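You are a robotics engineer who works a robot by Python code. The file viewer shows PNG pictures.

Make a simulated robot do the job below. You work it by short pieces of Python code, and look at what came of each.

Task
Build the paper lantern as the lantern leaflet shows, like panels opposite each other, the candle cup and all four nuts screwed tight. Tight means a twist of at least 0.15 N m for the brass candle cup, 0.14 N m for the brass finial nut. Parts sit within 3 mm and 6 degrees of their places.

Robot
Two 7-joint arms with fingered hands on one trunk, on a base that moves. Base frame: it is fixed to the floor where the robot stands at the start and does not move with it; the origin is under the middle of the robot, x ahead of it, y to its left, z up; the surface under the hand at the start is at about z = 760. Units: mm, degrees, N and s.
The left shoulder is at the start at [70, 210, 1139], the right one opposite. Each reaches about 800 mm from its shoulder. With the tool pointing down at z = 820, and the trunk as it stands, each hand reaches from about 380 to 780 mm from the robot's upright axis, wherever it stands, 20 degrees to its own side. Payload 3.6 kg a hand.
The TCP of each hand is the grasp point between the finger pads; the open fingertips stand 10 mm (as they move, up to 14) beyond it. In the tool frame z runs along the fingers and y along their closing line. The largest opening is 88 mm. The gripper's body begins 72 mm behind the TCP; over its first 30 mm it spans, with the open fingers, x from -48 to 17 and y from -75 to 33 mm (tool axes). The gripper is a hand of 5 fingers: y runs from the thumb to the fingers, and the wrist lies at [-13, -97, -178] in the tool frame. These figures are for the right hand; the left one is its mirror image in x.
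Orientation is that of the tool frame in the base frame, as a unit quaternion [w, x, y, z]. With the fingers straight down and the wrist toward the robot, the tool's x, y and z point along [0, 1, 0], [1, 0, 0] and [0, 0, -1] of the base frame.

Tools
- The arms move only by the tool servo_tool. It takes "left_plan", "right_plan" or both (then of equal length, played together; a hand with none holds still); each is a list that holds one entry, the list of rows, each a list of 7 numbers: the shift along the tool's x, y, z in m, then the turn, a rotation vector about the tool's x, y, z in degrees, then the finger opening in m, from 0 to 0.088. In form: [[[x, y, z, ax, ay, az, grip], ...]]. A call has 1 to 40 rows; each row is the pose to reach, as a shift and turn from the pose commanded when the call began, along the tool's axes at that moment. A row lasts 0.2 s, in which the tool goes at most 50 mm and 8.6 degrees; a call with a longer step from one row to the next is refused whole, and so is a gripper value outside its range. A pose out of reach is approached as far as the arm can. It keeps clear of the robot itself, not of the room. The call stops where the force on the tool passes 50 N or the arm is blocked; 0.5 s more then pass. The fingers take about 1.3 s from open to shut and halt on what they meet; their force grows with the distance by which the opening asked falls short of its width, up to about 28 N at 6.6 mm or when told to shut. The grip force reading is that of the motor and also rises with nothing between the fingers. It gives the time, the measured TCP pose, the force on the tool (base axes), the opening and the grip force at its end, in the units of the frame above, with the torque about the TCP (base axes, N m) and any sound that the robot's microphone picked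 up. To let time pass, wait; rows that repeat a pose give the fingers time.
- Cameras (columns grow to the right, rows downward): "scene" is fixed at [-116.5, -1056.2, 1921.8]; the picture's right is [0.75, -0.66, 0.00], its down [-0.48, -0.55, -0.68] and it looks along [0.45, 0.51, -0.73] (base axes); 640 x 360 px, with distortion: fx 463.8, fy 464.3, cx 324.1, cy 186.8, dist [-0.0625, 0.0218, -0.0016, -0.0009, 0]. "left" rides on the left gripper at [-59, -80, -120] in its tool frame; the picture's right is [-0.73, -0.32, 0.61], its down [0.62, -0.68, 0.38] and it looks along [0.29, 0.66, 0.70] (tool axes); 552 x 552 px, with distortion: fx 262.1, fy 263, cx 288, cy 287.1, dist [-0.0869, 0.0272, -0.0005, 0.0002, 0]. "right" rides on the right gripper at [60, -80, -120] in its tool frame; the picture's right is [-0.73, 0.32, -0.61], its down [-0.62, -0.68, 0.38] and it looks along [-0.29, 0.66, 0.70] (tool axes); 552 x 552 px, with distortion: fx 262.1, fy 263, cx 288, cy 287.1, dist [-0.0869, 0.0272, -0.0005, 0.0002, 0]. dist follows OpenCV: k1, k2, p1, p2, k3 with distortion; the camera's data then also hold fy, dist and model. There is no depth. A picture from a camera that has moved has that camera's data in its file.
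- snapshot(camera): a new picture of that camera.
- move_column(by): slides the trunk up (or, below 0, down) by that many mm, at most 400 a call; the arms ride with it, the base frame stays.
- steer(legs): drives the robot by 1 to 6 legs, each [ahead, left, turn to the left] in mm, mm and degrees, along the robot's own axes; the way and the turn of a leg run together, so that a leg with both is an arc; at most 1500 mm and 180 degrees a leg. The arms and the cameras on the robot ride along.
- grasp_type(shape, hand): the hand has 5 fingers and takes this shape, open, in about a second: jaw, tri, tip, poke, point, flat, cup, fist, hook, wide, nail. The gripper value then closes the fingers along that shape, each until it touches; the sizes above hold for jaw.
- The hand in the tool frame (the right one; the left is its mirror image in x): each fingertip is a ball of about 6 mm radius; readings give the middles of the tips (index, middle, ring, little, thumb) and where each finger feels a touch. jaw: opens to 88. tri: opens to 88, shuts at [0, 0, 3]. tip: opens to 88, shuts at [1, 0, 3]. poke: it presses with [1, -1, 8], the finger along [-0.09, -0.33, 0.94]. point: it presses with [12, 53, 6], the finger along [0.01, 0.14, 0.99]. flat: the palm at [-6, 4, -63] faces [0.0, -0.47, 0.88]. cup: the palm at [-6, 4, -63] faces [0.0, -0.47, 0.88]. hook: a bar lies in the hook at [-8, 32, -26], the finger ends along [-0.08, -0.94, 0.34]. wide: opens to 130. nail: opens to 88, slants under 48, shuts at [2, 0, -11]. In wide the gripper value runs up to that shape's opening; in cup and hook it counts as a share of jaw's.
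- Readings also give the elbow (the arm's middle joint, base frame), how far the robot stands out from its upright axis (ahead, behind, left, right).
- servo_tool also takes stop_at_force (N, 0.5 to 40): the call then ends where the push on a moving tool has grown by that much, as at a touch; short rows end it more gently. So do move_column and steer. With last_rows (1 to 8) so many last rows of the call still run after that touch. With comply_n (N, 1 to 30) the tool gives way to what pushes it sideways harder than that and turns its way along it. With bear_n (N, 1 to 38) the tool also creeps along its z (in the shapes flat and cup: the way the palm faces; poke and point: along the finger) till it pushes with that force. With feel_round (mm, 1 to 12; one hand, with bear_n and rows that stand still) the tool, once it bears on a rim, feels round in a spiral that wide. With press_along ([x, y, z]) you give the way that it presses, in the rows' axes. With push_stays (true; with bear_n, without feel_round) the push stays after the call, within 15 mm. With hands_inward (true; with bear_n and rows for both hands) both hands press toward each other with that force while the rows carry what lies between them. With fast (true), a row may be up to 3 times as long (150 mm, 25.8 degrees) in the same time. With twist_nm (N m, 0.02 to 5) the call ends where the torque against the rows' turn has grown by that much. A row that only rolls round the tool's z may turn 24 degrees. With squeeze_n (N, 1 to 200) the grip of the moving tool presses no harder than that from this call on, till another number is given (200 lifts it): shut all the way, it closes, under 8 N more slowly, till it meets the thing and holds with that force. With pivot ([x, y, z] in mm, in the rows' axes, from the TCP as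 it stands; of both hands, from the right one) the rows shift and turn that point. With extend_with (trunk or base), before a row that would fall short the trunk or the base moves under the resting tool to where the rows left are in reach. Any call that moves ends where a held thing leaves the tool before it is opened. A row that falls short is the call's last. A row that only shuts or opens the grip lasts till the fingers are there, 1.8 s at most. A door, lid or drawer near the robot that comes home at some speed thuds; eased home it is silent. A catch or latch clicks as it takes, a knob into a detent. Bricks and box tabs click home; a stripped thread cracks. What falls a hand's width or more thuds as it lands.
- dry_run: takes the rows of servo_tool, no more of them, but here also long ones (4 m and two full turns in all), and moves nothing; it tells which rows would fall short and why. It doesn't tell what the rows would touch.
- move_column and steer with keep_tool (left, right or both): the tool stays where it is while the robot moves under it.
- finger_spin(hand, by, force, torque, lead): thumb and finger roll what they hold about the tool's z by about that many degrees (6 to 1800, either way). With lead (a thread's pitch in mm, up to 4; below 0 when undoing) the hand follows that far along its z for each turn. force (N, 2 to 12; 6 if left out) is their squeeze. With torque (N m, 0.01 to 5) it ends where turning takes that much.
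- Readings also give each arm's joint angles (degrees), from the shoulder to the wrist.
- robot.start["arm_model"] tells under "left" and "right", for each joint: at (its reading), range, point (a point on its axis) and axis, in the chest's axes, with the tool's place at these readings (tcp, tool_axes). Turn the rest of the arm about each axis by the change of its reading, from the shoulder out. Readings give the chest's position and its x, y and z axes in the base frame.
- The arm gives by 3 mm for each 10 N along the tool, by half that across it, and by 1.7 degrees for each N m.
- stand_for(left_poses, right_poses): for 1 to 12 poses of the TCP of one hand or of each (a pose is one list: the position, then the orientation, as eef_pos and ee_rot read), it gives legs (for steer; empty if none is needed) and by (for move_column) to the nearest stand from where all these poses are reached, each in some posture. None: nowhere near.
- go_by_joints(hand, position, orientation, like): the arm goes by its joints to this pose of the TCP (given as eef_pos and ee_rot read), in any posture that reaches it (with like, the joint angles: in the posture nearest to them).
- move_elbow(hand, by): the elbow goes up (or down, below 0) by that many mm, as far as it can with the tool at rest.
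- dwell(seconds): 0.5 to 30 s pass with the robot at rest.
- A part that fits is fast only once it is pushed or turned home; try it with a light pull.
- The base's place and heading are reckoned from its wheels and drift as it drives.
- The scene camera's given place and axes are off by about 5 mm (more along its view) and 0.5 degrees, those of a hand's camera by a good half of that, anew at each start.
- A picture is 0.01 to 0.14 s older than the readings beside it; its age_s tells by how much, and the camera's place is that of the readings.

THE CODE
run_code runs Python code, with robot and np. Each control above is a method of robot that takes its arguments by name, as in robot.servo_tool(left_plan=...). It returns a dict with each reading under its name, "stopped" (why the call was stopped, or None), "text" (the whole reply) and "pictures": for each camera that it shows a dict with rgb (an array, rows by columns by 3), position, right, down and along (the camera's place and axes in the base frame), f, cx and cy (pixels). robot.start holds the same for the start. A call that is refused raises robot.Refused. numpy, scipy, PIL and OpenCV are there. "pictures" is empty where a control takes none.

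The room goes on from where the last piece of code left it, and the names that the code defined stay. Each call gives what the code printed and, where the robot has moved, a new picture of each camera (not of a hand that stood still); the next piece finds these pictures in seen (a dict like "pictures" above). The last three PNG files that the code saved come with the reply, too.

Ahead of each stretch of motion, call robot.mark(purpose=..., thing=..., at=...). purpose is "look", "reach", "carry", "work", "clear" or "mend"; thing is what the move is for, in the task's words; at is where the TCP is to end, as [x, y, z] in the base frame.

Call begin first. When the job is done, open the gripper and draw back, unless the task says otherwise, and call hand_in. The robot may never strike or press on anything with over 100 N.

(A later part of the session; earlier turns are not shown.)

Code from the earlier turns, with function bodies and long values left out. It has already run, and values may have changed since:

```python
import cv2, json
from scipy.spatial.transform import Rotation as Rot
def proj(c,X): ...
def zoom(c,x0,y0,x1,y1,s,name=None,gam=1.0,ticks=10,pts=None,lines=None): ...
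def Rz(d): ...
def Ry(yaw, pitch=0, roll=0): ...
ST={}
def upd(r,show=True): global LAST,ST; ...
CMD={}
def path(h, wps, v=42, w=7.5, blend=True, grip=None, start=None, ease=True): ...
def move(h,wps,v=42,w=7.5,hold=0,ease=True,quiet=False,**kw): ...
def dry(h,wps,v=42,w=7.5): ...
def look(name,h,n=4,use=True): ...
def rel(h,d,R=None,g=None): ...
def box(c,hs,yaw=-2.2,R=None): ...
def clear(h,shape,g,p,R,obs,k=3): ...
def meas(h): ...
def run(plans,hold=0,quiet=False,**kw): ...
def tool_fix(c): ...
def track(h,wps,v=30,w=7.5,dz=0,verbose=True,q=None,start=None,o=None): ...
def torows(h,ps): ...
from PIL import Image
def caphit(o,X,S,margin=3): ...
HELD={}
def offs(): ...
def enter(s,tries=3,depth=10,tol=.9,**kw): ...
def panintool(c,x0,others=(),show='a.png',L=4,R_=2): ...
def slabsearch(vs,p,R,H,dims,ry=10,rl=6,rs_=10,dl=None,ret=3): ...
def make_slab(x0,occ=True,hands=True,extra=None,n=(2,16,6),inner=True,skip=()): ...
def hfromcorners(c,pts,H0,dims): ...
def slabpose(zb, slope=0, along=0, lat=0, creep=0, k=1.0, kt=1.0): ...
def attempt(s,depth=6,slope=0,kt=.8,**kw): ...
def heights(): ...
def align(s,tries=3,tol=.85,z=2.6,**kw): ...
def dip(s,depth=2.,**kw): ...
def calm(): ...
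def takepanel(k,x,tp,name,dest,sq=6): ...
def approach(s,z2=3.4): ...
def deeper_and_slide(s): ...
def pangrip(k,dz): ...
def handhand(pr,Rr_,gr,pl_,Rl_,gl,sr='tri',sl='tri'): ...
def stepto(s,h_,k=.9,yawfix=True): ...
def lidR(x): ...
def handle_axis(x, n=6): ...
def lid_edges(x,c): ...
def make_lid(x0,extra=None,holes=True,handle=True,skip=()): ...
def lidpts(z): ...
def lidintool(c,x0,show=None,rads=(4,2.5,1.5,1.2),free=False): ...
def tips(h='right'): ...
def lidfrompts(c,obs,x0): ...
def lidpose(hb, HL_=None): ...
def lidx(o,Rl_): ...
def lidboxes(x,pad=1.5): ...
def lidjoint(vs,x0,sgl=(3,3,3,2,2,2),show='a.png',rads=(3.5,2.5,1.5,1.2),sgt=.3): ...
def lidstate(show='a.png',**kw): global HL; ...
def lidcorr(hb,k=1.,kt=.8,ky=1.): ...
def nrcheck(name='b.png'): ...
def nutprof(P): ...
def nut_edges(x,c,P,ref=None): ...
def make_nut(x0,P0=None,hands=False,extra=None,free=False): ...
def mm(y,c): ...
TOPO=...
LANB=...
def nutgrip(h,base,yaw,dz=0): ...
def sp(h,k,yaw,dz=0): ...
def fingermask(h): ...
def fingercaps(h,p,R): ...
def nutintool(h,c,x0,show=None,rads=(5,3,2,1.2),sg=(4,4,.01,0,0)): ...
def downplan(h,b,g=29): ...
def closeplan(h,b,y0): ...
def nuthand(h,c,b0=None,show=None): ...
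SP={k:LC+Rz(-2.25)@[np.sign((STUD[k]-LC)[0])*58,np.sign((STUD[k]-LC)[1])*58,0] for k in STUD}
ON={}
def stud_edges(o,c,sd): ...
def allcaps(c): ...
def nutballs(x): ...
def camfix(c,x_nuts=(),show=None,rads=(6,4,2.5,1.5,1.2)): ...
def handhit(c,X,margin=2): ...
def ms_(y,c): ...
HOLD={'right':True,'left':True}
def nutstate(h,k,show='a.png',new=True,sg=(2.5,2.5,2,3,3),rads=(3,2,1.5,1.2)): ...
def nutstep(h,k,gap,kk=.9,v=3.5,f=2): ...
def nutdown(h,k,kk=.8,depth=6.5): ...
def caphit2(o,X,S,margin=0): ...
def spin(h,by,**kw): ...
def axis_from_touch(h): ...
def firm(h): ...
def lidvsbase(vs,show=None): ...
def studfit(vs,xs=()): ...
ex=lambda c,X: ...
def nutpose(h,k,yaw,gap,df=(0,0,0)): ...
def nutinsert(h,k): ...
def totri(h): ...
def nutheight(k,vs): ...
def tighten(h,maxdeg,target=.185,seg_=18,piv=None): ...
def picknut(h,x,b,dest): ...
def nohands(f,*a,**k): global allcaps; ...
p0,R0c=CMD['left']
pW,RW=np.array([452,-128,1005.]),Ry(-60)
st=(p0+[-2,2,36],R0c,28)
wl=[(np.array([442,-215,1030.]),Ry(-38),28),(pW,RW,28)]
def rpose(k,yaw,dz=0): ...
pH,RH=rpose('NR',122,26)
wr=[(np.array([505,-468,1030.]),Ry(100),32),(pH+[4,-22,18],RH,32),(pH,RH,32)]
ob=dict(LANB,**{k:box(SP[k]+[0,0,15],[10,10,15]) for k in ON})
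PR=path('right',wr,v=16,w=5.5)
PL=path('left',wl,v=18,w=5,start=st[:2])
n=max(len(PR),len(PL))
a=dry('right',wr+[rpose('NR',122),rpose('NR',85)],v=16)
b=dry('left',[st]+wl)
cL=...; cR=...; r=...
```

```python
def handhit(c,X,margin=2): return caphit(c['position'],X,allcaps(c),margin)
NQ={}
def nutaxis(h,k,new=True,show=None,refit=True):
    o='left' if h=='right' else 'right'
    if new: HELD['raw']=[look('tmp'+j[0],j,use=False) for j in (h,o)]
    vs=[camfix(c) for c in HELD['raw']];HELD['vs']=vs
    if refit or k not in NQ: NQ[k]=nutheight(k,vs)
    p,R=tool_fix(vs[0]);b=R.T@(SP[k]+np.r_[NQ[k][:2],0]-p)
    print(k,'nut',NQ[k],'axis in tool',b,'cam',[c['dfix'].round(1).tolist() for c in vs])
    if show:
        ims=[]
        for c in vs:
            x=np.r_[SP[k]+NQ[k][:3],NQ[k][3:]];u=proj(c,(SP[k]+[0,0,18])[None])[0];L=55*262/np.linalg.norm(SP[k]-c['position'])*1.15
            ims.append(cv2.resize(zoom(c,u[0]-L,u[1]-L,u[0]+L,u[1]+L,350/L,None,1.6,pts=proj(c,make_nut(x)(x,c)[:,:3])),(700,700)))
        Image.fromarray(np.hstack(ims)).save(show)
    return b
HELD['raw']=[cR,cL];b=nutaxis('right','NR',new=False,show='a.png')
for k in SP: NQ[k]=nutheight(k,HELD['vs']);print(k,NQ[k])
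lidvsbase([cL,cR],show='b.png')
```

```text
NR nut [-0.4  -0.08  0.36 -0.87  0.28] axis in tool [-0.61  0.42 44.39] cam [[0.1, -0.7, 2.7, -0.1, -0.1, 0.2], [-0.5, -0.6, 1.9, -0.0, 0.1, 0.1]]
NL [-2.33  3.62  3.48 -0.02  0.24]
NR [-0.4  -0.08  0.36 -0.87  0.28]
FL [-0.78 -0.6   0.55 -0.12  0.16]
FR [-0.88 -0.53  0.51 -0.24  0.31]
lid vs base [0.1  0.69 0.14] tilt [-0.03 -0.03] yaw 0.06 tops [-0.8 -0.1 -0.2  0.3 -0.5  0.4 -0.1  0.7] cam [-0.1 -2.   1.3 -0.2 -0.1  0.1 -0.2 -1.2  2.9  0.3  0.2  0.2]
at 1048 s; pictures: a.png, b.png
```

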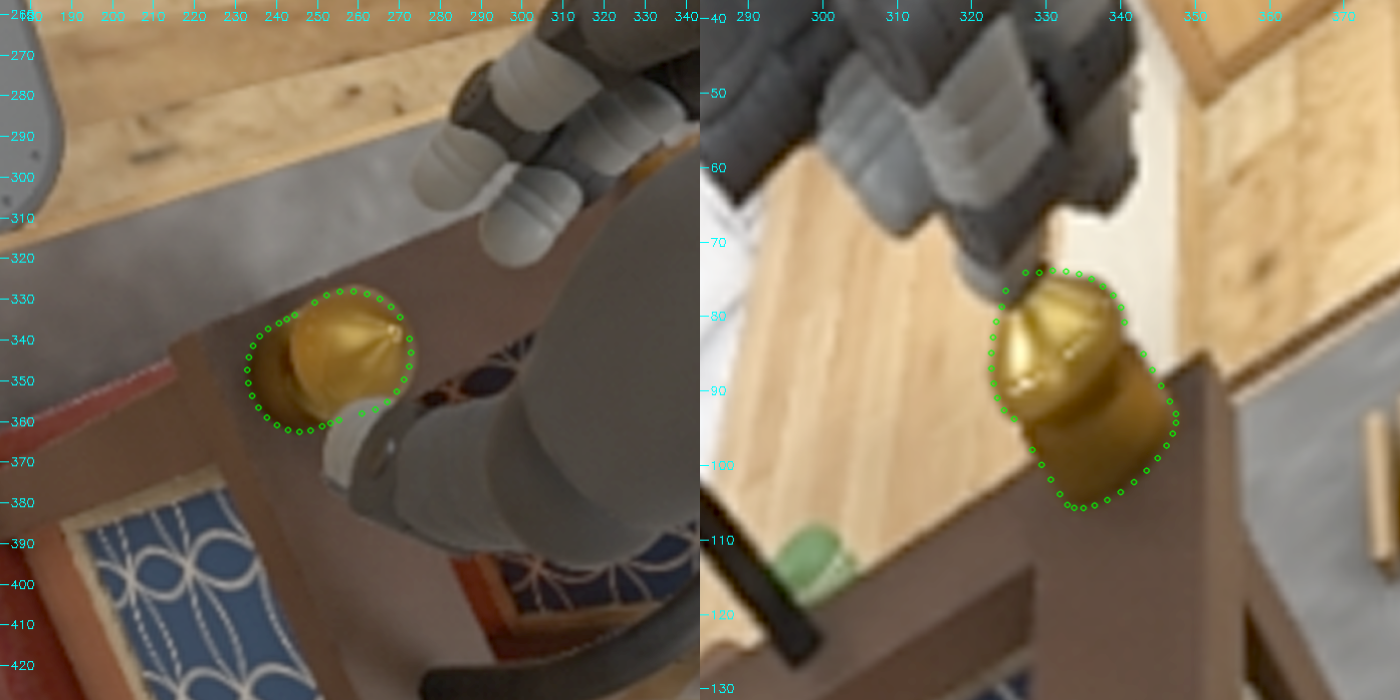

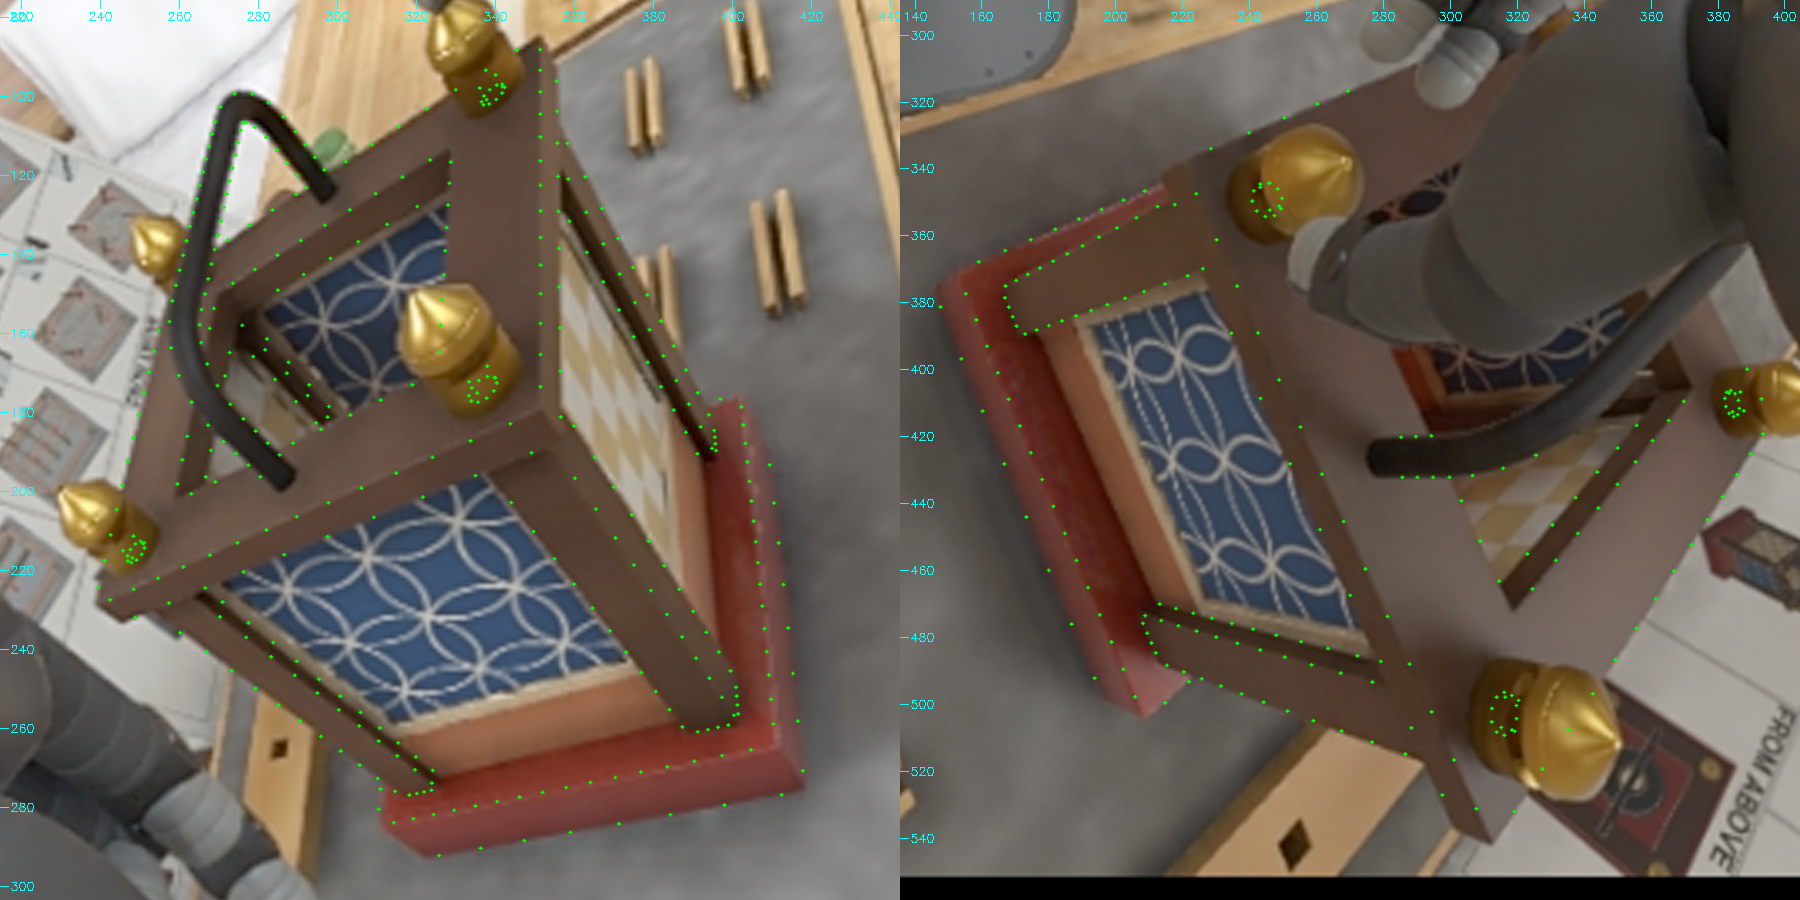

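```python
import inspect
print(b)
d=CMD['right'][1]@(b-np.array([.4,0,15.5]));print(d)
robot.mark(purpose='reach',thing='near right brass finial nut',at=(CMD['right'][0]+d).round(0).tolist())
r=move('right',[rel('right',d*[1,1,.4],g=28),rel('right',d,g=27)],v=8,stop_at_force=3)
b=nutaxis('right','NR',refit=False,show='n.png')
print(tips('right'))
```

```text
[-0.61  0.42 44.39]
[  0.63   0.89 -28.89]
t 1050.3 stopped: None {}
right pos [ 434.19 -395.02  986.62] dcmd [-2.56 -1.24  2.41] drot [ 1.14  0.2  -0.39] F [0.0, 0.3, -0.2] M [0.03, 0.02, 0.01] w 26.5 gf 0.1 
   q [86.7, 38.9, -103.1, 94.0, 125.7, -67.8, -86.8] elbow [282.0, -666.8, 1241.3]
  | right joints allow a turn about the tool's z of: [50.0, -90.0]
NR nut [-0.4  -0.08  0.36 -0.87  0.28] axis in tool [ 0.46 -0.92 14.95] cam [[1.0, -0.4, 2.8, -0.1, 0.1, 0.2], [-0.6, -0.5, 2.0, 0.0, 0.1, 0.2]]
[[  8.6  18.1   3.1]
 [ -8.   18.7   3.5]
 [ -0.2 -20.    3.5]]
at 1050 s; pictures: scene, right, n.png
```

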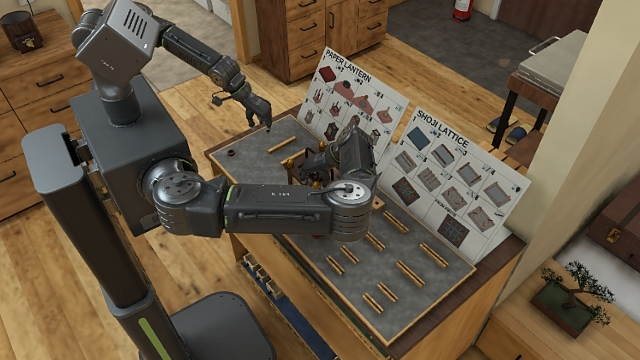

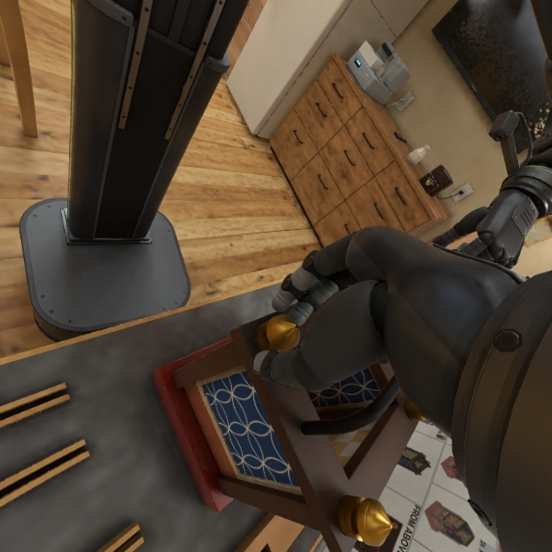

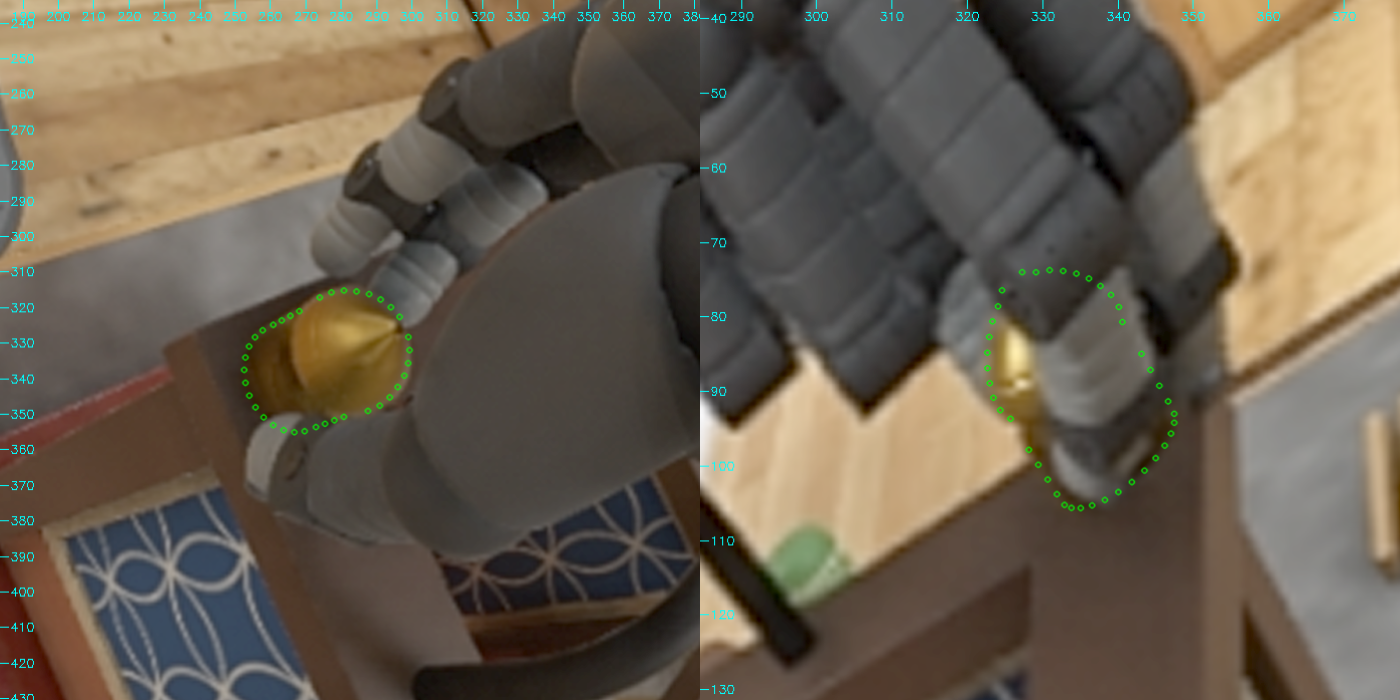

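```python
d=CMD['right'][1]@(b-np.array([.4,0,15.6]))
r=run({'right':[rel('right',d,g=23)]},quiet=True)
ok=firm('right');print(ok,tips('right'),ST['right_touch'])
b=nutaxis('right','NR',refit=False,show='n.png')
```

```text
t 1052.5 stopped: None {}
right pos [ 436.99 -396.21  987.92] dcmd [-0.19 -1.62  3.06] drot [ 1.11  0.31 -0.28] F [0.8, -0.2, -0.6] M [0.02, -0.01, -0.04] w 13.9 gf 7.9 
   q [86.7, 38.9, -103.0, 93.9, 125.7, -67.9, -86.9] elbow [282.0, -666.8, 1241.3]
  | left_mean force: [0.02, -0.23, -0.12]
  | right_mean force: [0.14, -0.23, -0.1]
  | right_touch: [[5.8, 9.4, 2.4], [-5.0, 9.2, 3.1], -, -, [0.1, -9.3, 0.8]]
  | right joints allow a turn about the tool's z of: [60.0, -90.0]
axis [0.55 0.8 ] [ 0.8 -0.2 -0.6]
t 1053.5 stopped: None {}
right pos [ 436.89 -395.91  988.02] dcmd [-0.3  -1.32  3.16] drot [ 1.11  0.31 -0.28] F [0.8, -1.1, -0.5] M [0.03, 0.04, 0.01] w 10.9 gf 19.8 
   q [86.7, 38.9, -103.0, 93.8, 125.8, -68.0, -87.0] elbow [282.0, -666.8, 1241.3]
  | left_mean force: [-0.19, 0.03, 0.11]
  | right_mean force: [0.94, -0.64, -0.08]
  | right_touch: [[6.4, 9.2, 2.3], [-6.7, 8.7, 4.2], -, -, [-0.1, -8.3, 1.4]]
  | right joints allow a turn about the tool's z of: [60.0, -90.0]
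axis [0.14 1.54] [0.94, -0.64, -0.08] [0.03, 0.04, 0.01]
True [[  7.7  11.2   2.5]
 [ -8.4  10.8   3.2]
 [  0.1 -11.4   2.6]] [[6.4, 9.2, 2.3], [-6.7, 8.7, 4.2], None, None, [-0.1, -8.3, 1.4]]
NR nut [-0.4  -0.08  0.36 -0.87  0.28] axis in tool [ 0.48  1.03 15.13] cam [[-0.9, 0.7, 2.8, -0.0, 0.1, 0.2], [-0.8, 0.0, 2.2, -0.1, 0.2, 0.2]]
at 1054 s; pictures: scene, right, n.png
```

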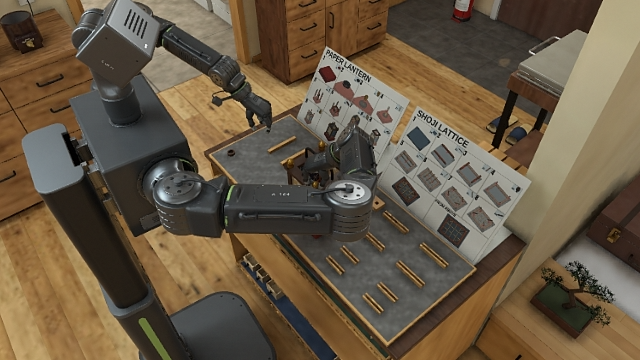

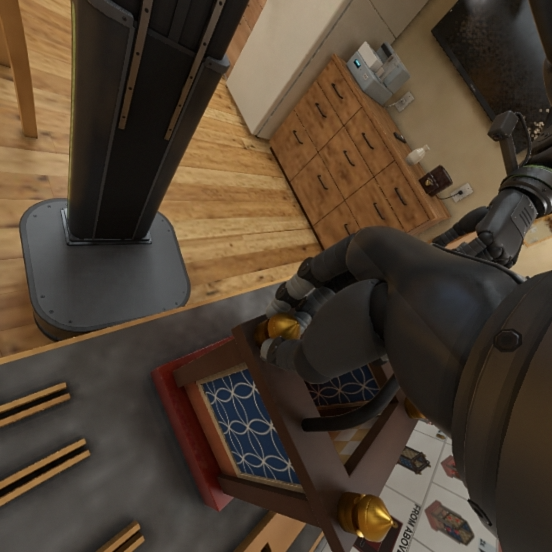

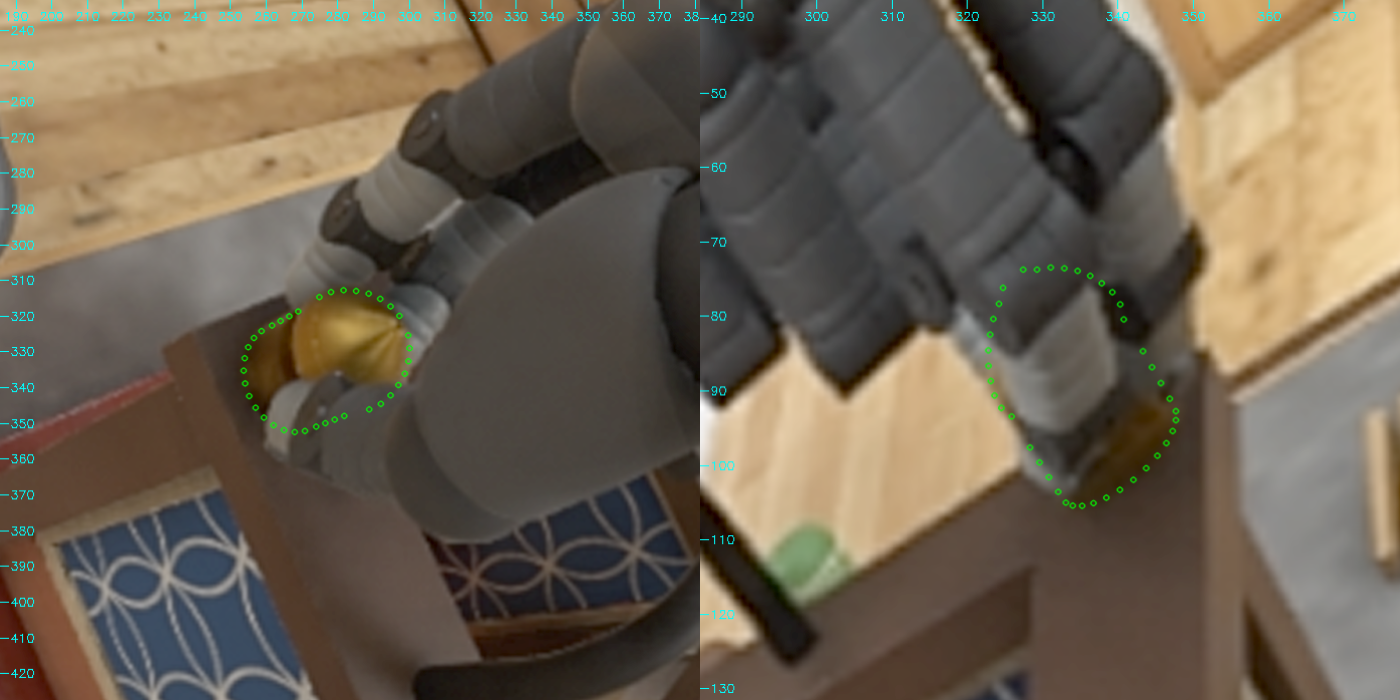

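```python
def gapmax(h,c):
    T=tips(h)[:,:2]-np.array(c)[:2];a=np.sort(np.degrees(np.arctan2(T[:,1],T[:,0])));return np.max(np.diff(np.r_[a,a[0]+360]))
def tighten2(h,maxdeg,piv,target=.19,seg_=12,M0=None):
    tot=0
    while tot<maxdeg-2:
        F=np.array(ST[h+'_wrist_force']);M=ST[h+'_moment'][2] if M0 is None else M0;M0=None
        need=max(target-max(M,0),.03);dg=min(seg_,maxdeg-tot)
        sh=np.r_[np.clip(F[:2]*.3,-1.,1.)*(np.linalg.norm(F[:2])>1.5),0]
        p0,Ra=CMD[h];c0=p0+Ra@np.array(piv);n=int(np.ceil(dg/2));ps=[]
        for i in range(1,n+1):
            Q=Rz(-dg*i/n);ps.append((c0+Q@(p0-c0)+sh*min(1,i/2),Q@Ra,0))
        Rm0=meas(h)[1];r=run({h:ps},twist_nm=need,stop_at_force=4,quiet=True)
        m,Rm=meas(h);a=-np.degrees(Rot.from_matrix(Rm@Rm0.T).as_rotvec()[2]);tot+=a if r['stopped'] else dg
        if r['stopped']: CMD[h]=(m,Rm)
        T=[t for t in ST[h+'_touch'] if t];g=gapmax(h,piv)
        print('t',ST['time_s'],'turned %.1f'%a,'asked +%.3f'%need,r['stopped'],'F',ST[h+'_wrist_force'],'M',ST[h+'_moment'],'touch',T,'gap %.0f'%g,'gf',ST[h+'_gripper_force'],{k:v for k,v in r.items() if 'sound' in k})
        if r['stopped'] or len(T)<3 or g>160 or np.linalg.norm(ST[h+'_wrist_force'][:2])>4: return r,tot
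    return r,tot
print(gapmax('right',[.4,1.1]))
robot.mark(purpose='work',thing='near right brass finial nut',at=meas('right')[0].round(0).tolist())
r,tot=tighten2('right',37,[.4,1.1,0],M0=0.);print(tot,tips('right'))
b=nutaxis('right','NR',refit=False,show='n.png')
```

```text
145.5164750040943
t 1055.2 turned 11.5 asked +0.190 None F [0.5, 0.3, -0.7] M [0.03, 0.0, 0.03] touch [[5.6, 8.5, 2.3], [-6.2, 9.5, 4.4], [-1.4, -8.9, 0.3]] gap 160 gf 20.4 {}
t 1056.9 turned 12.4 asked +0.160 None F [1.3, -0.5, 0.0] M [0.09, -0.07, 0.05] touch [[5.4, 9.4, 3.2], [-3.7, 9.4, 7.1], [0.5, -10.6, 1.2]] gap 150 gf 19.5 {}
t 1058.7 turned 11.8 asked +0.140 None F [-0.9, -0.9, 0.1] M [0.07, -0.11, 0.08] touch [[6.2, 8.9, 2.1], [-3.5, 8.8, 7.3], [0.2, -9.9, -0.4]] gap 150 gf 19.3 {}
36 [[  6.5  11.8   3.1]
 [ -6.7  10.8   2.1]
 [  0.4 -12.6   2. ]]
NR nut [-0.4  -0.08  0.36 -0.87  0.28] axis in tool [ 3.29  1.02 19.07] cam [[-2.1, -0.4, -0.3, 0.0, -0.1, 0.0], [-0.6, -0.3, 2.0, -0.1, 0.1, 0.1]]
at 1059 s; pictures: scene, right, n.png
```

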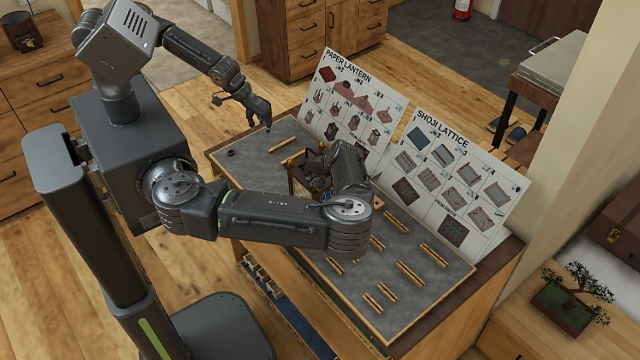

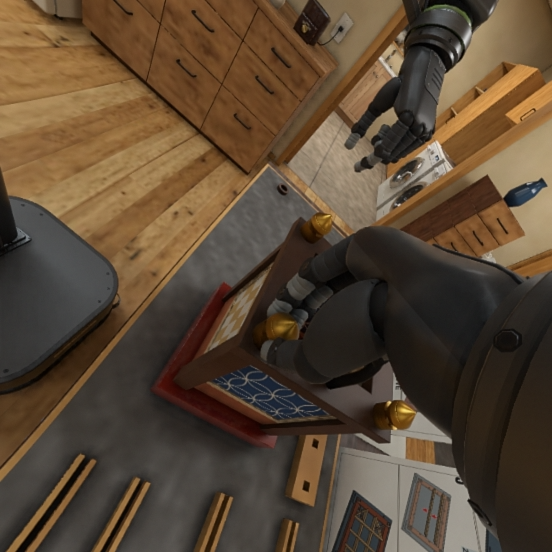

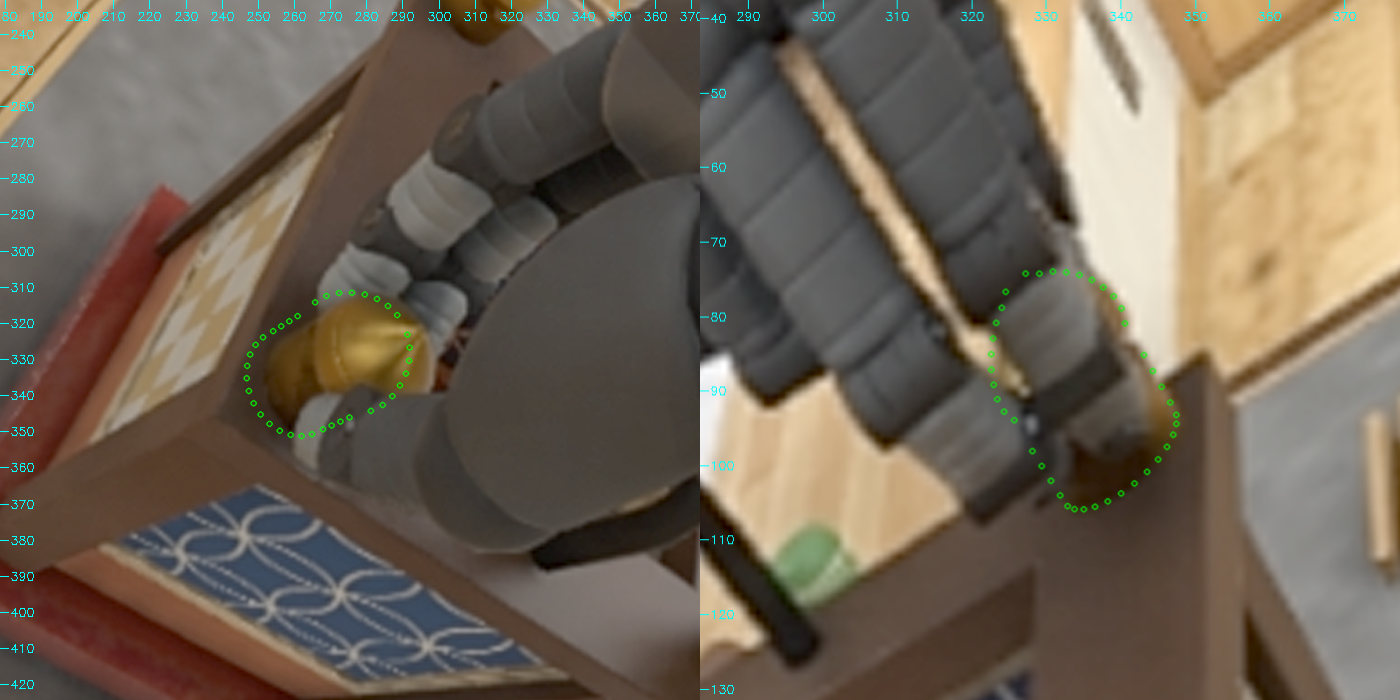

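```python
def nutobs(k):
    o=dict(TOPO)
    for j in SP:
        if j!=k: o['n'+j]=(SP[j]+[0,0,17],np.array([10,10,16.]),np.eye(3))
    return o
for k in ['NR','NL','FL']:
    print(k)
    for yaw in range(150,-70,-10):
        p,R=rpose(k,yaw,-2)
        print('  ',yaw,clear('right','tri',12,p,R,nutobs(k),2),clear('right','tri',27,p,R,nutobs(k),1))
```

```text
NR
   150 [(14.0, 'legR', 'thumb'), (23.0, 'bar', 'thumb')] [(14.0, 'legR', 'thumb')]
   140 [(18.5, 'legR', 'thumb'), (22.8, 'bar', 'f3')] [(18.5, 'legR', 'thumb')]
   130 [(19.2, 'bar', 'f3'), (22.6, 'legR', 'f3')] [(19.2, 'bar', 'f3')]
   120 [(16.6, 'bar', 'f3'), (19.0, 'legR', 'f3')] [(16.6, 'bar', 'f3')]
   110 [(14.9, 'bar', 'f3'), (16.9, 'legR', 'f3')] [(14.9, 'bar', 'f3')]
   100 [(12.1, 'bar', 'f3'), (14.4, 'legR', 'f3')] [(12.1, 'bar', 'f3')]
   90 [(8.6, 'bar', 'f3'), (9.7, 'legR', 'f3')] [(8.6, 'bar', 'f3')]
   80 [(6.3, 'bar', 'f3'), (6.4, 'legR', 'f3')] [(6.3, 'bar', 'f3')]
   70 [(5.2, 'legR', 'f3'), (7.7, 'bar', 'f3')] [(5.2, 'legR', 'f3')]
   60 [(5.1, 'legR', 'f3'), (12.2, 'bar', 'f3')] [(5.1, 'legR', 'f3')]
   50 [(7.2, 'legR', 'f3'), (18.3, 'bar', 'f3')] [(7.2, 'legR', 'f3')]
   40 [(12.2, 'legR', 'f3'), (15.4, 'bar', 'f1')] [(12.2, 'legR', 'f3')]
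   30 [(12.9, 'legR', 'f1'), (13.0, 'bar', 'f1')] [(9.8, 'bar', 'f1')]
   20 [(11.4, 'legR', 'f1'), (12.9, 'bar', 'f1')] [(7.9, 'legR', 'f1')]
   10 [(10.9, 'legR', 'f1'), (14.2, 'bar', 'f0')] [(7.3, 'legR', 'f1')]
   0 [(11.6, 'legR', 'f1'), (12.7, 'bar', 'f0')] [(7.8, 'legR', 'f1')]
   -10 [(11.1, 'legR', 'f0'), (13.6, 'bar', 'f0')] [(7.4, 'legR', 'f0')]
   -20 [(11.1, 'legR', 'f0'), (16.8, 'bar', 'f0')] [(7.5, 'legR', 'f0')]
   -30 [(12.5, 'legR', 'f0'), (21.5, 'bar', 'f0')] [(9.8, 'legR', 'f0')]
   -40 [(16.1, 'legR', 'f0'), (26.9, 'bar', 'f0')] [(14.4, 'legR', 'f0')]
   -50 [(21.0, 'legR', 'f0'), (32.5, 'bar', 'f0')] [(20.4, 'legR', 'f0')]
   -60 [(26.6, 'legR', 'f0'), (38.0, 'bar', 'f0')] [(26.8, 'legR', 'f0')]
NL
   150 [(10.4, 'bar', 'thumb'), (12.4, 'legL', 'thumb')] [(10.4, 'bar', 'thumb')]
   140 [(13.4, 'bar', 'thumb'), (16.3, 'legL', 'thumb')] [(13.4, 'bar', 'thumb')]
   130 [(17.1, 'bar', 'thumb'), (21.1, 'legL', 'thumb')] [(17.1, 'bar', 'thumb')]
   120 [(20.3, 'legL', 'f3'), (21.5, 'bar', 'thumb')] [(20.3, 'legL', 'f3')]
   110 [(17.5, 'legL', 'f3'), (23.0, 'bar', 'f3')] [(17.5, 'legL', 'f3')]
   100 [(15.2, 'legL', 'f3'), (18.5, 'bar', 'f3')] [(15.2, 'legL', 'f3')]
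   90 [(12.3, 'legL', 'f3'), (15.7, 'bar', 'f3')] [(12.3, 'legL', 'f3')]
   80 [(7.2, 'legL', 'f3'), (14.1, 'bar', 'f3')] [(7.2, 'legL', 'f3')]
   70 [(5.2, 'legL', 'f3'), (11.9, 'bar', 'f3')] [(5.2, 'legL', 'f3')]
   60 [(5.1, 'legL', 'f3'), (7.4, 'bar', 'f3')] [(5.1, 'legL', 'f3')]
   50 [(6.0, 'bar', 'f3'), (6.2, 'legL', 'f3')] [(6.0, 'bar', 'f3')]
   40 [(8.1, 'bar', 'f3'), (9.5, 'legL', 'f3')] [(8.1, 'bar', 'f3')]
   30 [(11.6, 'bar', 'f3'), (13.6, 'legL', 'f1')] [(11.2, 'legL', 'f1')]
   20 [(11.4, 'legL', 'f1'), (15.9, 'bar', 'f3')] [(8.0, 'legL', 'f1')]
   10 [(10.9, 'legL', 'f1'), (14.1, 'bar', 'f1')] [(7.3, 'legL', 'f1')]
   0 [(11.5, 'legL', 'f1'), (12.3, 'bar', 'f1')] [(7.8, 'legL', 'f1')]
   -10 [(11.1, 'legL', 'f0'), (13.1, 'bar', 'f1')] [(7.3, 'legL', 'f0')]
   -20 [(11.1, 'legL', 'f0'), (13.0, 'bar', 'f0')] [(7.5, 'legL', 'f0')]
   -30 [(12.1, 'legL', 'f0'), (12.3, 'bar', 'f0')] [(8.8, 'bar', 'f0')]
   -40 [(14.1, 'bar', 'f0'), (14.4, 'legL', 'f0')] [(11.1, 'bar', 'f0')]
   -50 [(17.0, 'bar', 'f0'), (18.6, 'legL', 'f0')] [(14.5, 'bar', 'f0')]
   -60 [(20.8, 'bar', 'f0'), (23.7, 'legL', 'f0')] [(18.8, 'bar', 'f0')]
FL
   150 [(11.2, 'legL', 'f0'), (19.8, 'bar', 'f0')] [(8.3, 'legL', 'f0')]
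   140 [(14.6, 'legL', 'f0'), (25.2, 'bar', 'f0')] [(12.8, 'legL', 'f0')]
   130 [(19.4, 'legL', 'f0'), (30.8, 'bar', 'f0')] [(18.7, 'legL', 'f0')]
   120 [(24.9, 'legL', 'f0'), (36.3, 'bar', 'f0')] [(25.1, 'legL', 'f0')]
   110 [(30.8, 'legL', 'f0'), (41.6, 'bar', 'f0')] [(31.3, 'legL', 'f0')]
   100 [(36.3, 'legL', 'f0'), (44.5, 'bar', 'thumb')] [(36.9, 'legL', 'f0')]
   90 [(38.9, 'bar', 'thumb'), (39.2, 'legL', 'f0')] [(38.9, 'bar', 'thumb')]
   80 [(33.3, 'bar', 'thumb'), (38.7, 'legL', 'thumb')] [(33.3, 'bar', 'thumb')]
   70 [(27.8, 'bar', 'thumb'), (33.3, 'legL', 'thumb')] [(27.8, 'bar', 'thumb')]
   60 [(22.6, 'bar', 'thumb'), (27.8, 'legL', 'thumb')] [(22.6, 'bar', 'thumb')]
   50 [(18.0, 'bar', 'thumb'), (22.4, 'legL', 'thumb')] [(18.0, 'bar', 'thumb')]
   40 [(13.9, 'bar', 'thumb'), (17.3, 'legL', 'thumb')] [(13.9, 'bar', 'thumb')]
   30 [(10.6, 'bar', 'thumb'), (13.0, 'legL', 'thumb')] [(10.6, 'bar', 'thumb')]
   20 [(8.2, 'bar', 'thumb'), (9.9, 'legL', 'thumb')] [(8.2, 'bar', 'thumb')]
   10 [(7.2, 'bar', 'thumb'), (8.4, 'legL', 'thumb')] [(7.2, 'bar', 'thumb')]
   0 [(7.8, 'legL', 'thumb'), (8.5, 'bar', 'thumb')] [(7.8, 'legL', 'thumb')]
   -10 [(8.0, 'legL', 'thumb'), (11.7, 'bar', 'thumb')] [(8.0, 'legL', 'thumb')]
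   -20 [(9.4, 'legL', 'thumb'), (16.1, 'bar', 'thumb')] [(9.4, 'legL', 'thumb')]
   -30 [(12.6, 'legL', 'thumb'), (21.3, 'bar', 'thumb')] [(12.6, 'legL', 'thumb')]
   -40 [(17.0, 'legL', 'thumb'), (21.7, 'bar', 'f3')] [(17.0, 'legL', 'thumb')]
   -50 [(18.3, 'bar', 'f3'), (22.1, 'legL', 'f3')] [(18.3, 'bar', 'f3')]
   -60 [(15.7, 'bar', 'f3'), (18.3, 'legL', 'f3')] [(15.7, 'bar', 'f3')]
at 1059 s; pictures: none, as the robot has not moved
```

```python
h='right';p0,Ra=CMD[h];c0=p0+Ra@np.array([.4,1.1,0])
ps=[(c0+Rz(-a)@(p0-c0),Rz(-a)@Ra,0) for a in range(6,73,6)]
r=robot.dry_run(right_plan=[torows(h,ps)]);print(r['text'])
print(ST['right_fingertips'])
for j,a in enumerate(robot.start['arm_model']['right']['joints'] if 'joints' in robot.start['arm_model']['right'] else []): print(j,a['range'])
c=look('tmpl','left',use=False);Image.fromarray(c['rgb']).crop((200,0,460,200)).resize((1300,1000),Image.BICUBIC).save('l.png')
```

```text
every row is in reach
right fingertips at the last pose, as now bent (base frame): [[441.0, -387.0, 985.0], [444.0, -400.0, 985.0], [433.0, -419.0, 1043.0], [434.0, -429.0, 1047.0], [420.0, -400.0, 986.0]]
[[6.5, 11.8, 3.1], [-6.7, 10.8, 2.1], [-21.5, -4.0, -55.2], [-31.1, -5.0, -59.1], [0.4, -12.6, 2.0]]
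at 1059 s; pictures: scene, l.png
```

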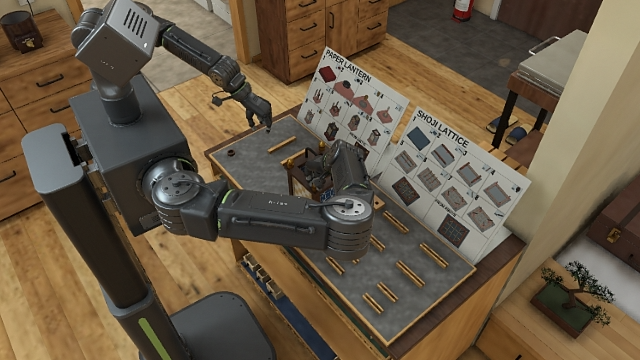

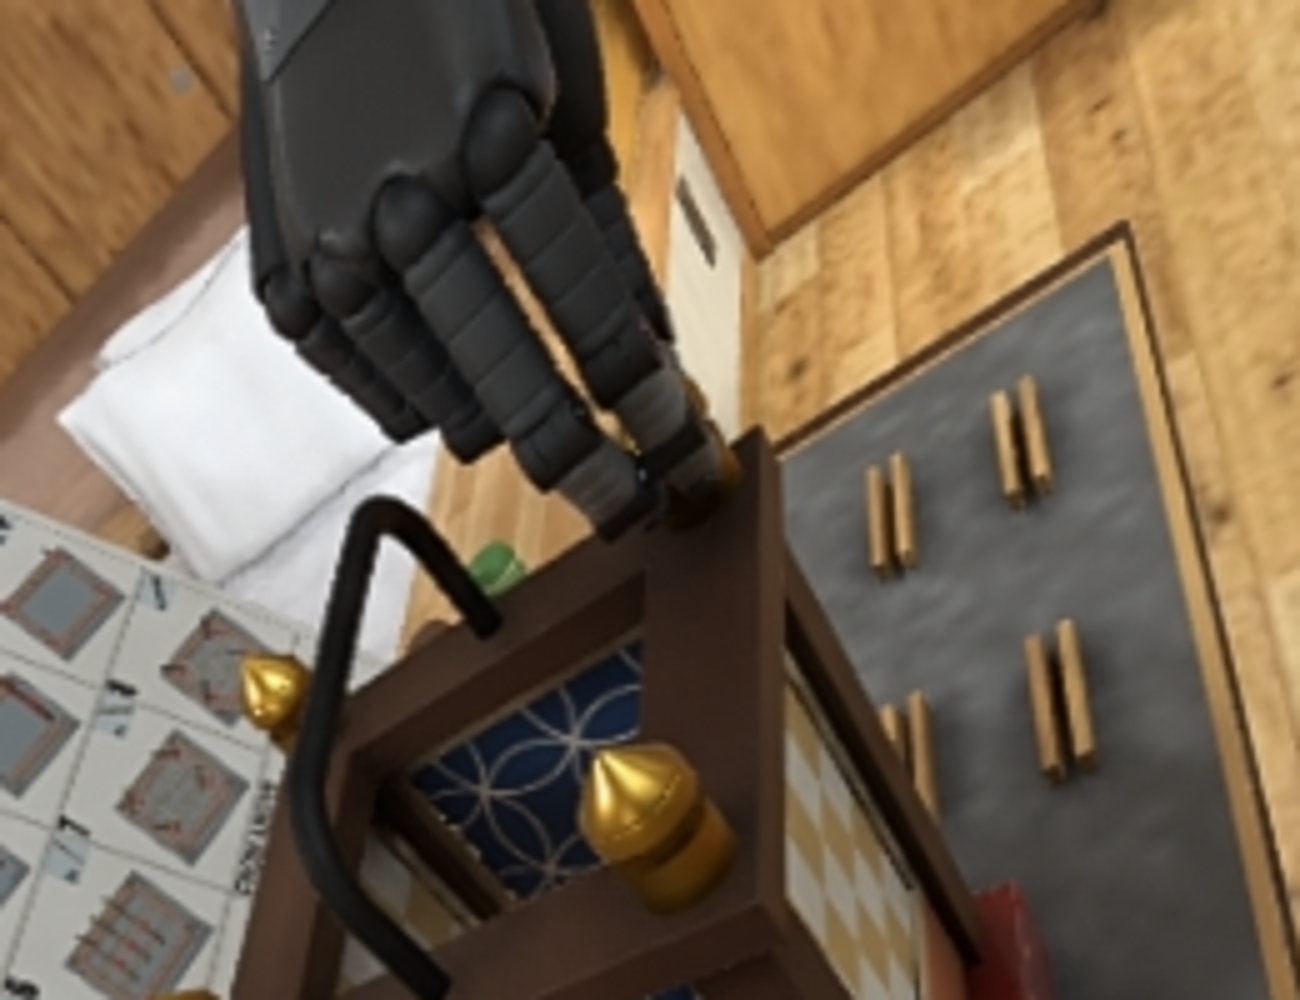

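```python
r,tot=tighten2('right',60,[.3,.8,0]);print(tot,tips('right'),ST['right_joint angles'])
c=look('tmpl','left',use=False);Image.fromarray(c['rgb']).crop((200,0,460,200)).resize((1300,1000),Image.BICUBIC).save('l.png')
```

```text
t 1060.4 turned 12.0 asked +0.110 None F [0.4, -0.1, -0.8] M [0.03, -0.01, 0.09] touch [[7.8, 8.9, 3.0], [-4.1, 7.7, 5.2], [0.0, -10.2, -0.5]] gap 150 gf 19.8 {}
t 1062.2 turned 12.3 asked +0.100 None F [1.0, -1.1, -0.7] M [0.03, -0.03, 0.1] touch [[6.4, 8.9, 2.0], [-3.3, 8.7, 6.0], [1.1, -9.1, 0.9]] gap 153 gf 19.9 {}
t 1063.8 turned 5.4 asked +0.090 stopped in row 5 (right hand): the force on the tool changed by as much as was asked; the commanded pose now lies on the row's line, as far along as the tool got F [1.4, -3.2, 0.1] M [0.09, -0.04, 0.09] touch [[9.8, 10.5, 2.1], [-5.3, 6.3, 5.3], [3.3, -7.7, -0.8]] gap 147 gf 19.8 {}
29.449075349677457 [[ 10.   12.2   2.7]
 [ -8.    8.    2.7]
 [  3.5 -10.1   2.4]] [99.6, 50.5, -120.8, 119.7, 78.5, -28.7, 8.9]
at 1064 s; pictures: scene, right, l.png
```

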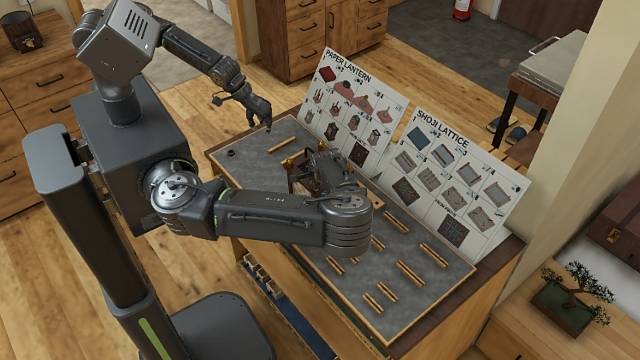

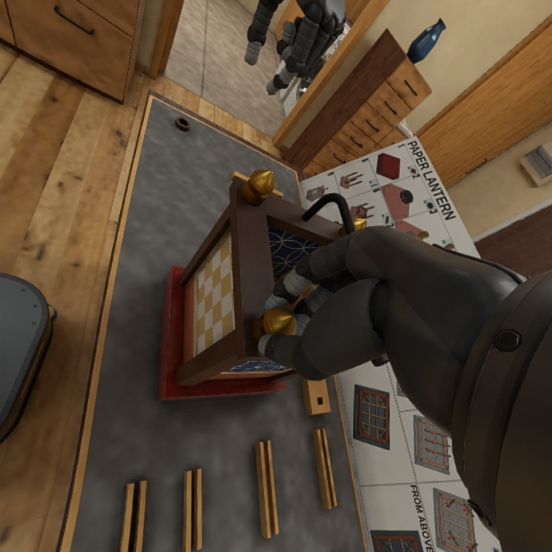

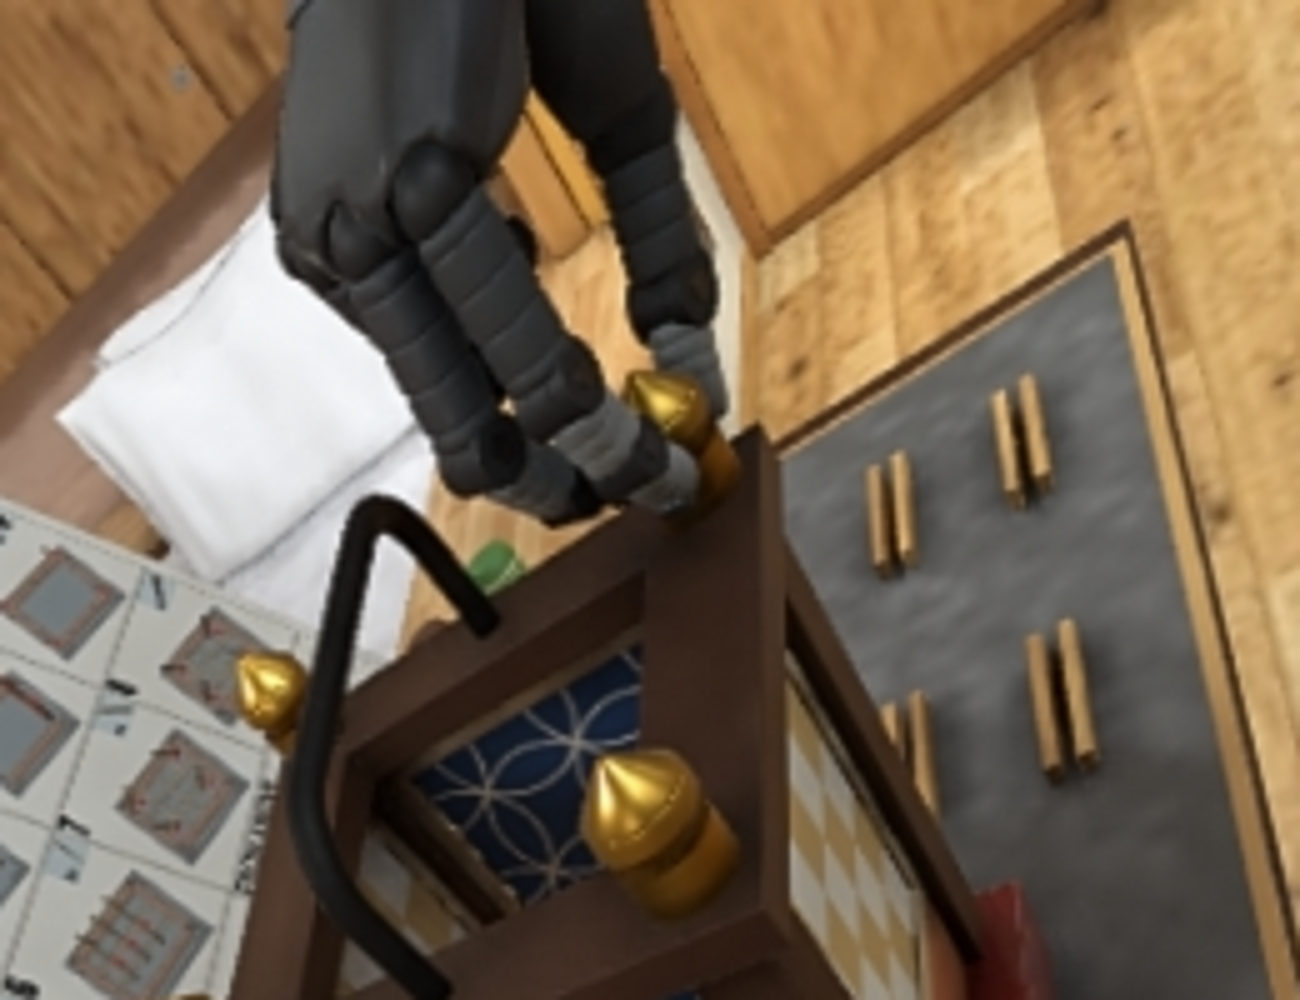

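```python
Ms=[]
for i in range(2):
    r=upd(robot.dwell(seconds=0.5),False);print(ST['right_mean force'],ST['right_wrist_force'],ST['right_moment'])
print(r['text'][:1500])
print(meas('right')[0],CMD['right'][0],axis_from_touch('right'))
b=nutaxis('right','NR',refit=False,show='n.png')
```

```text
[1.25, -2.69, -0.15] [0.4, -2.7, 0.1] [0.08, -0.05, 0.11]
[1.95, -2.52, -0.02] [1.3, -2.3, 0.5] [0.09, -0.07, -0.01]
time_s: 1064.8
left_eef_pos: [447.0, -129.1, 1006.8]
left_ee_rot: [-0.002, 0.966, 0.258, 0.003]
left_wrist_force: [0.5, 0.3, 0.7]
left_mean force: [-0.3, -0.13, 0.36]
left_moment: [0.0, -0.02, 0.01]
left_width: 25.5
left_gripper_force: 0.1
left_shape: tip
left_fingertips: [[-0.3, 20.4, 3.3], [6.6, -2.0, -40.1], [21.4, -6.6, -46.9], [30.9, -8.0, -52.5], [-1.3, -21.7, 2.8]]
left_joint angles: [103.5, 68.3, -122.0, 130.1, 70.4, -36.0, 16.1]
left_elbow: [283.3, 208.2, 1280.0]
right_eef_pos: [434.0, -398.4, 987.8]
right_ee_rot: [-0.007, 0.292, 0.956, 0.012]
right_wrist_force: [1.3, -2.3, 0.5]
right_mean force: [1.95, -2.52, -0.02]
right_moment: [0.09, -0.07, -0.01]
right_width: 9.7
right_gripper_force: 20.1
right_shape: tri
right_fingertips: [[9.9, 12.2, 3.3], [-9.1, 8.2, 2.3], [-21.5, -4.0, -55.2], [-31.1, -5.0, -59.1], [1.6, -10.2, 1.9]]
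right_touch: [[9.3, 11.9, 3.5], [-5.0, 5.8, 3.5], -, -, [2.4, -7.9, -0.3]]
right_joint angles: [99.6, 50.4, -120.8, 119.7, 78.5, -28.7, 9.0]
right_elbow: [232.9, -709.5, 1285.0]
trunk travel left (down, up): [-799.0, 141.0]
robot x, y, heading: [11.4, -241.7, -7.8]
stands out: [497.0, 267.0, 557.0, 504.0]
chest position: [15.7, -244.7, 1263.6]
chest axes: [[0.9906, -0.1366, -0.0031], [0.1366, 0.9906, 0.0002], [0.003, -0.0006, 1.0]]
[ 436.59 -396.91  987.62] [ 436.49 -397.31  987.62] [4.57 2.44]
NR nut [-0.4  -0.08  0.36 -0.87  0.28] axis in tool [ 3.41  1.58 14.98] cam [[-1.0, 0.4, 3.6, -0.5, 0.2, 0.0], [-0.9, 1.4, 2.0, -0.7, 0.2, 0.2]]
at 1065 s; pictures: scene, n.png
```

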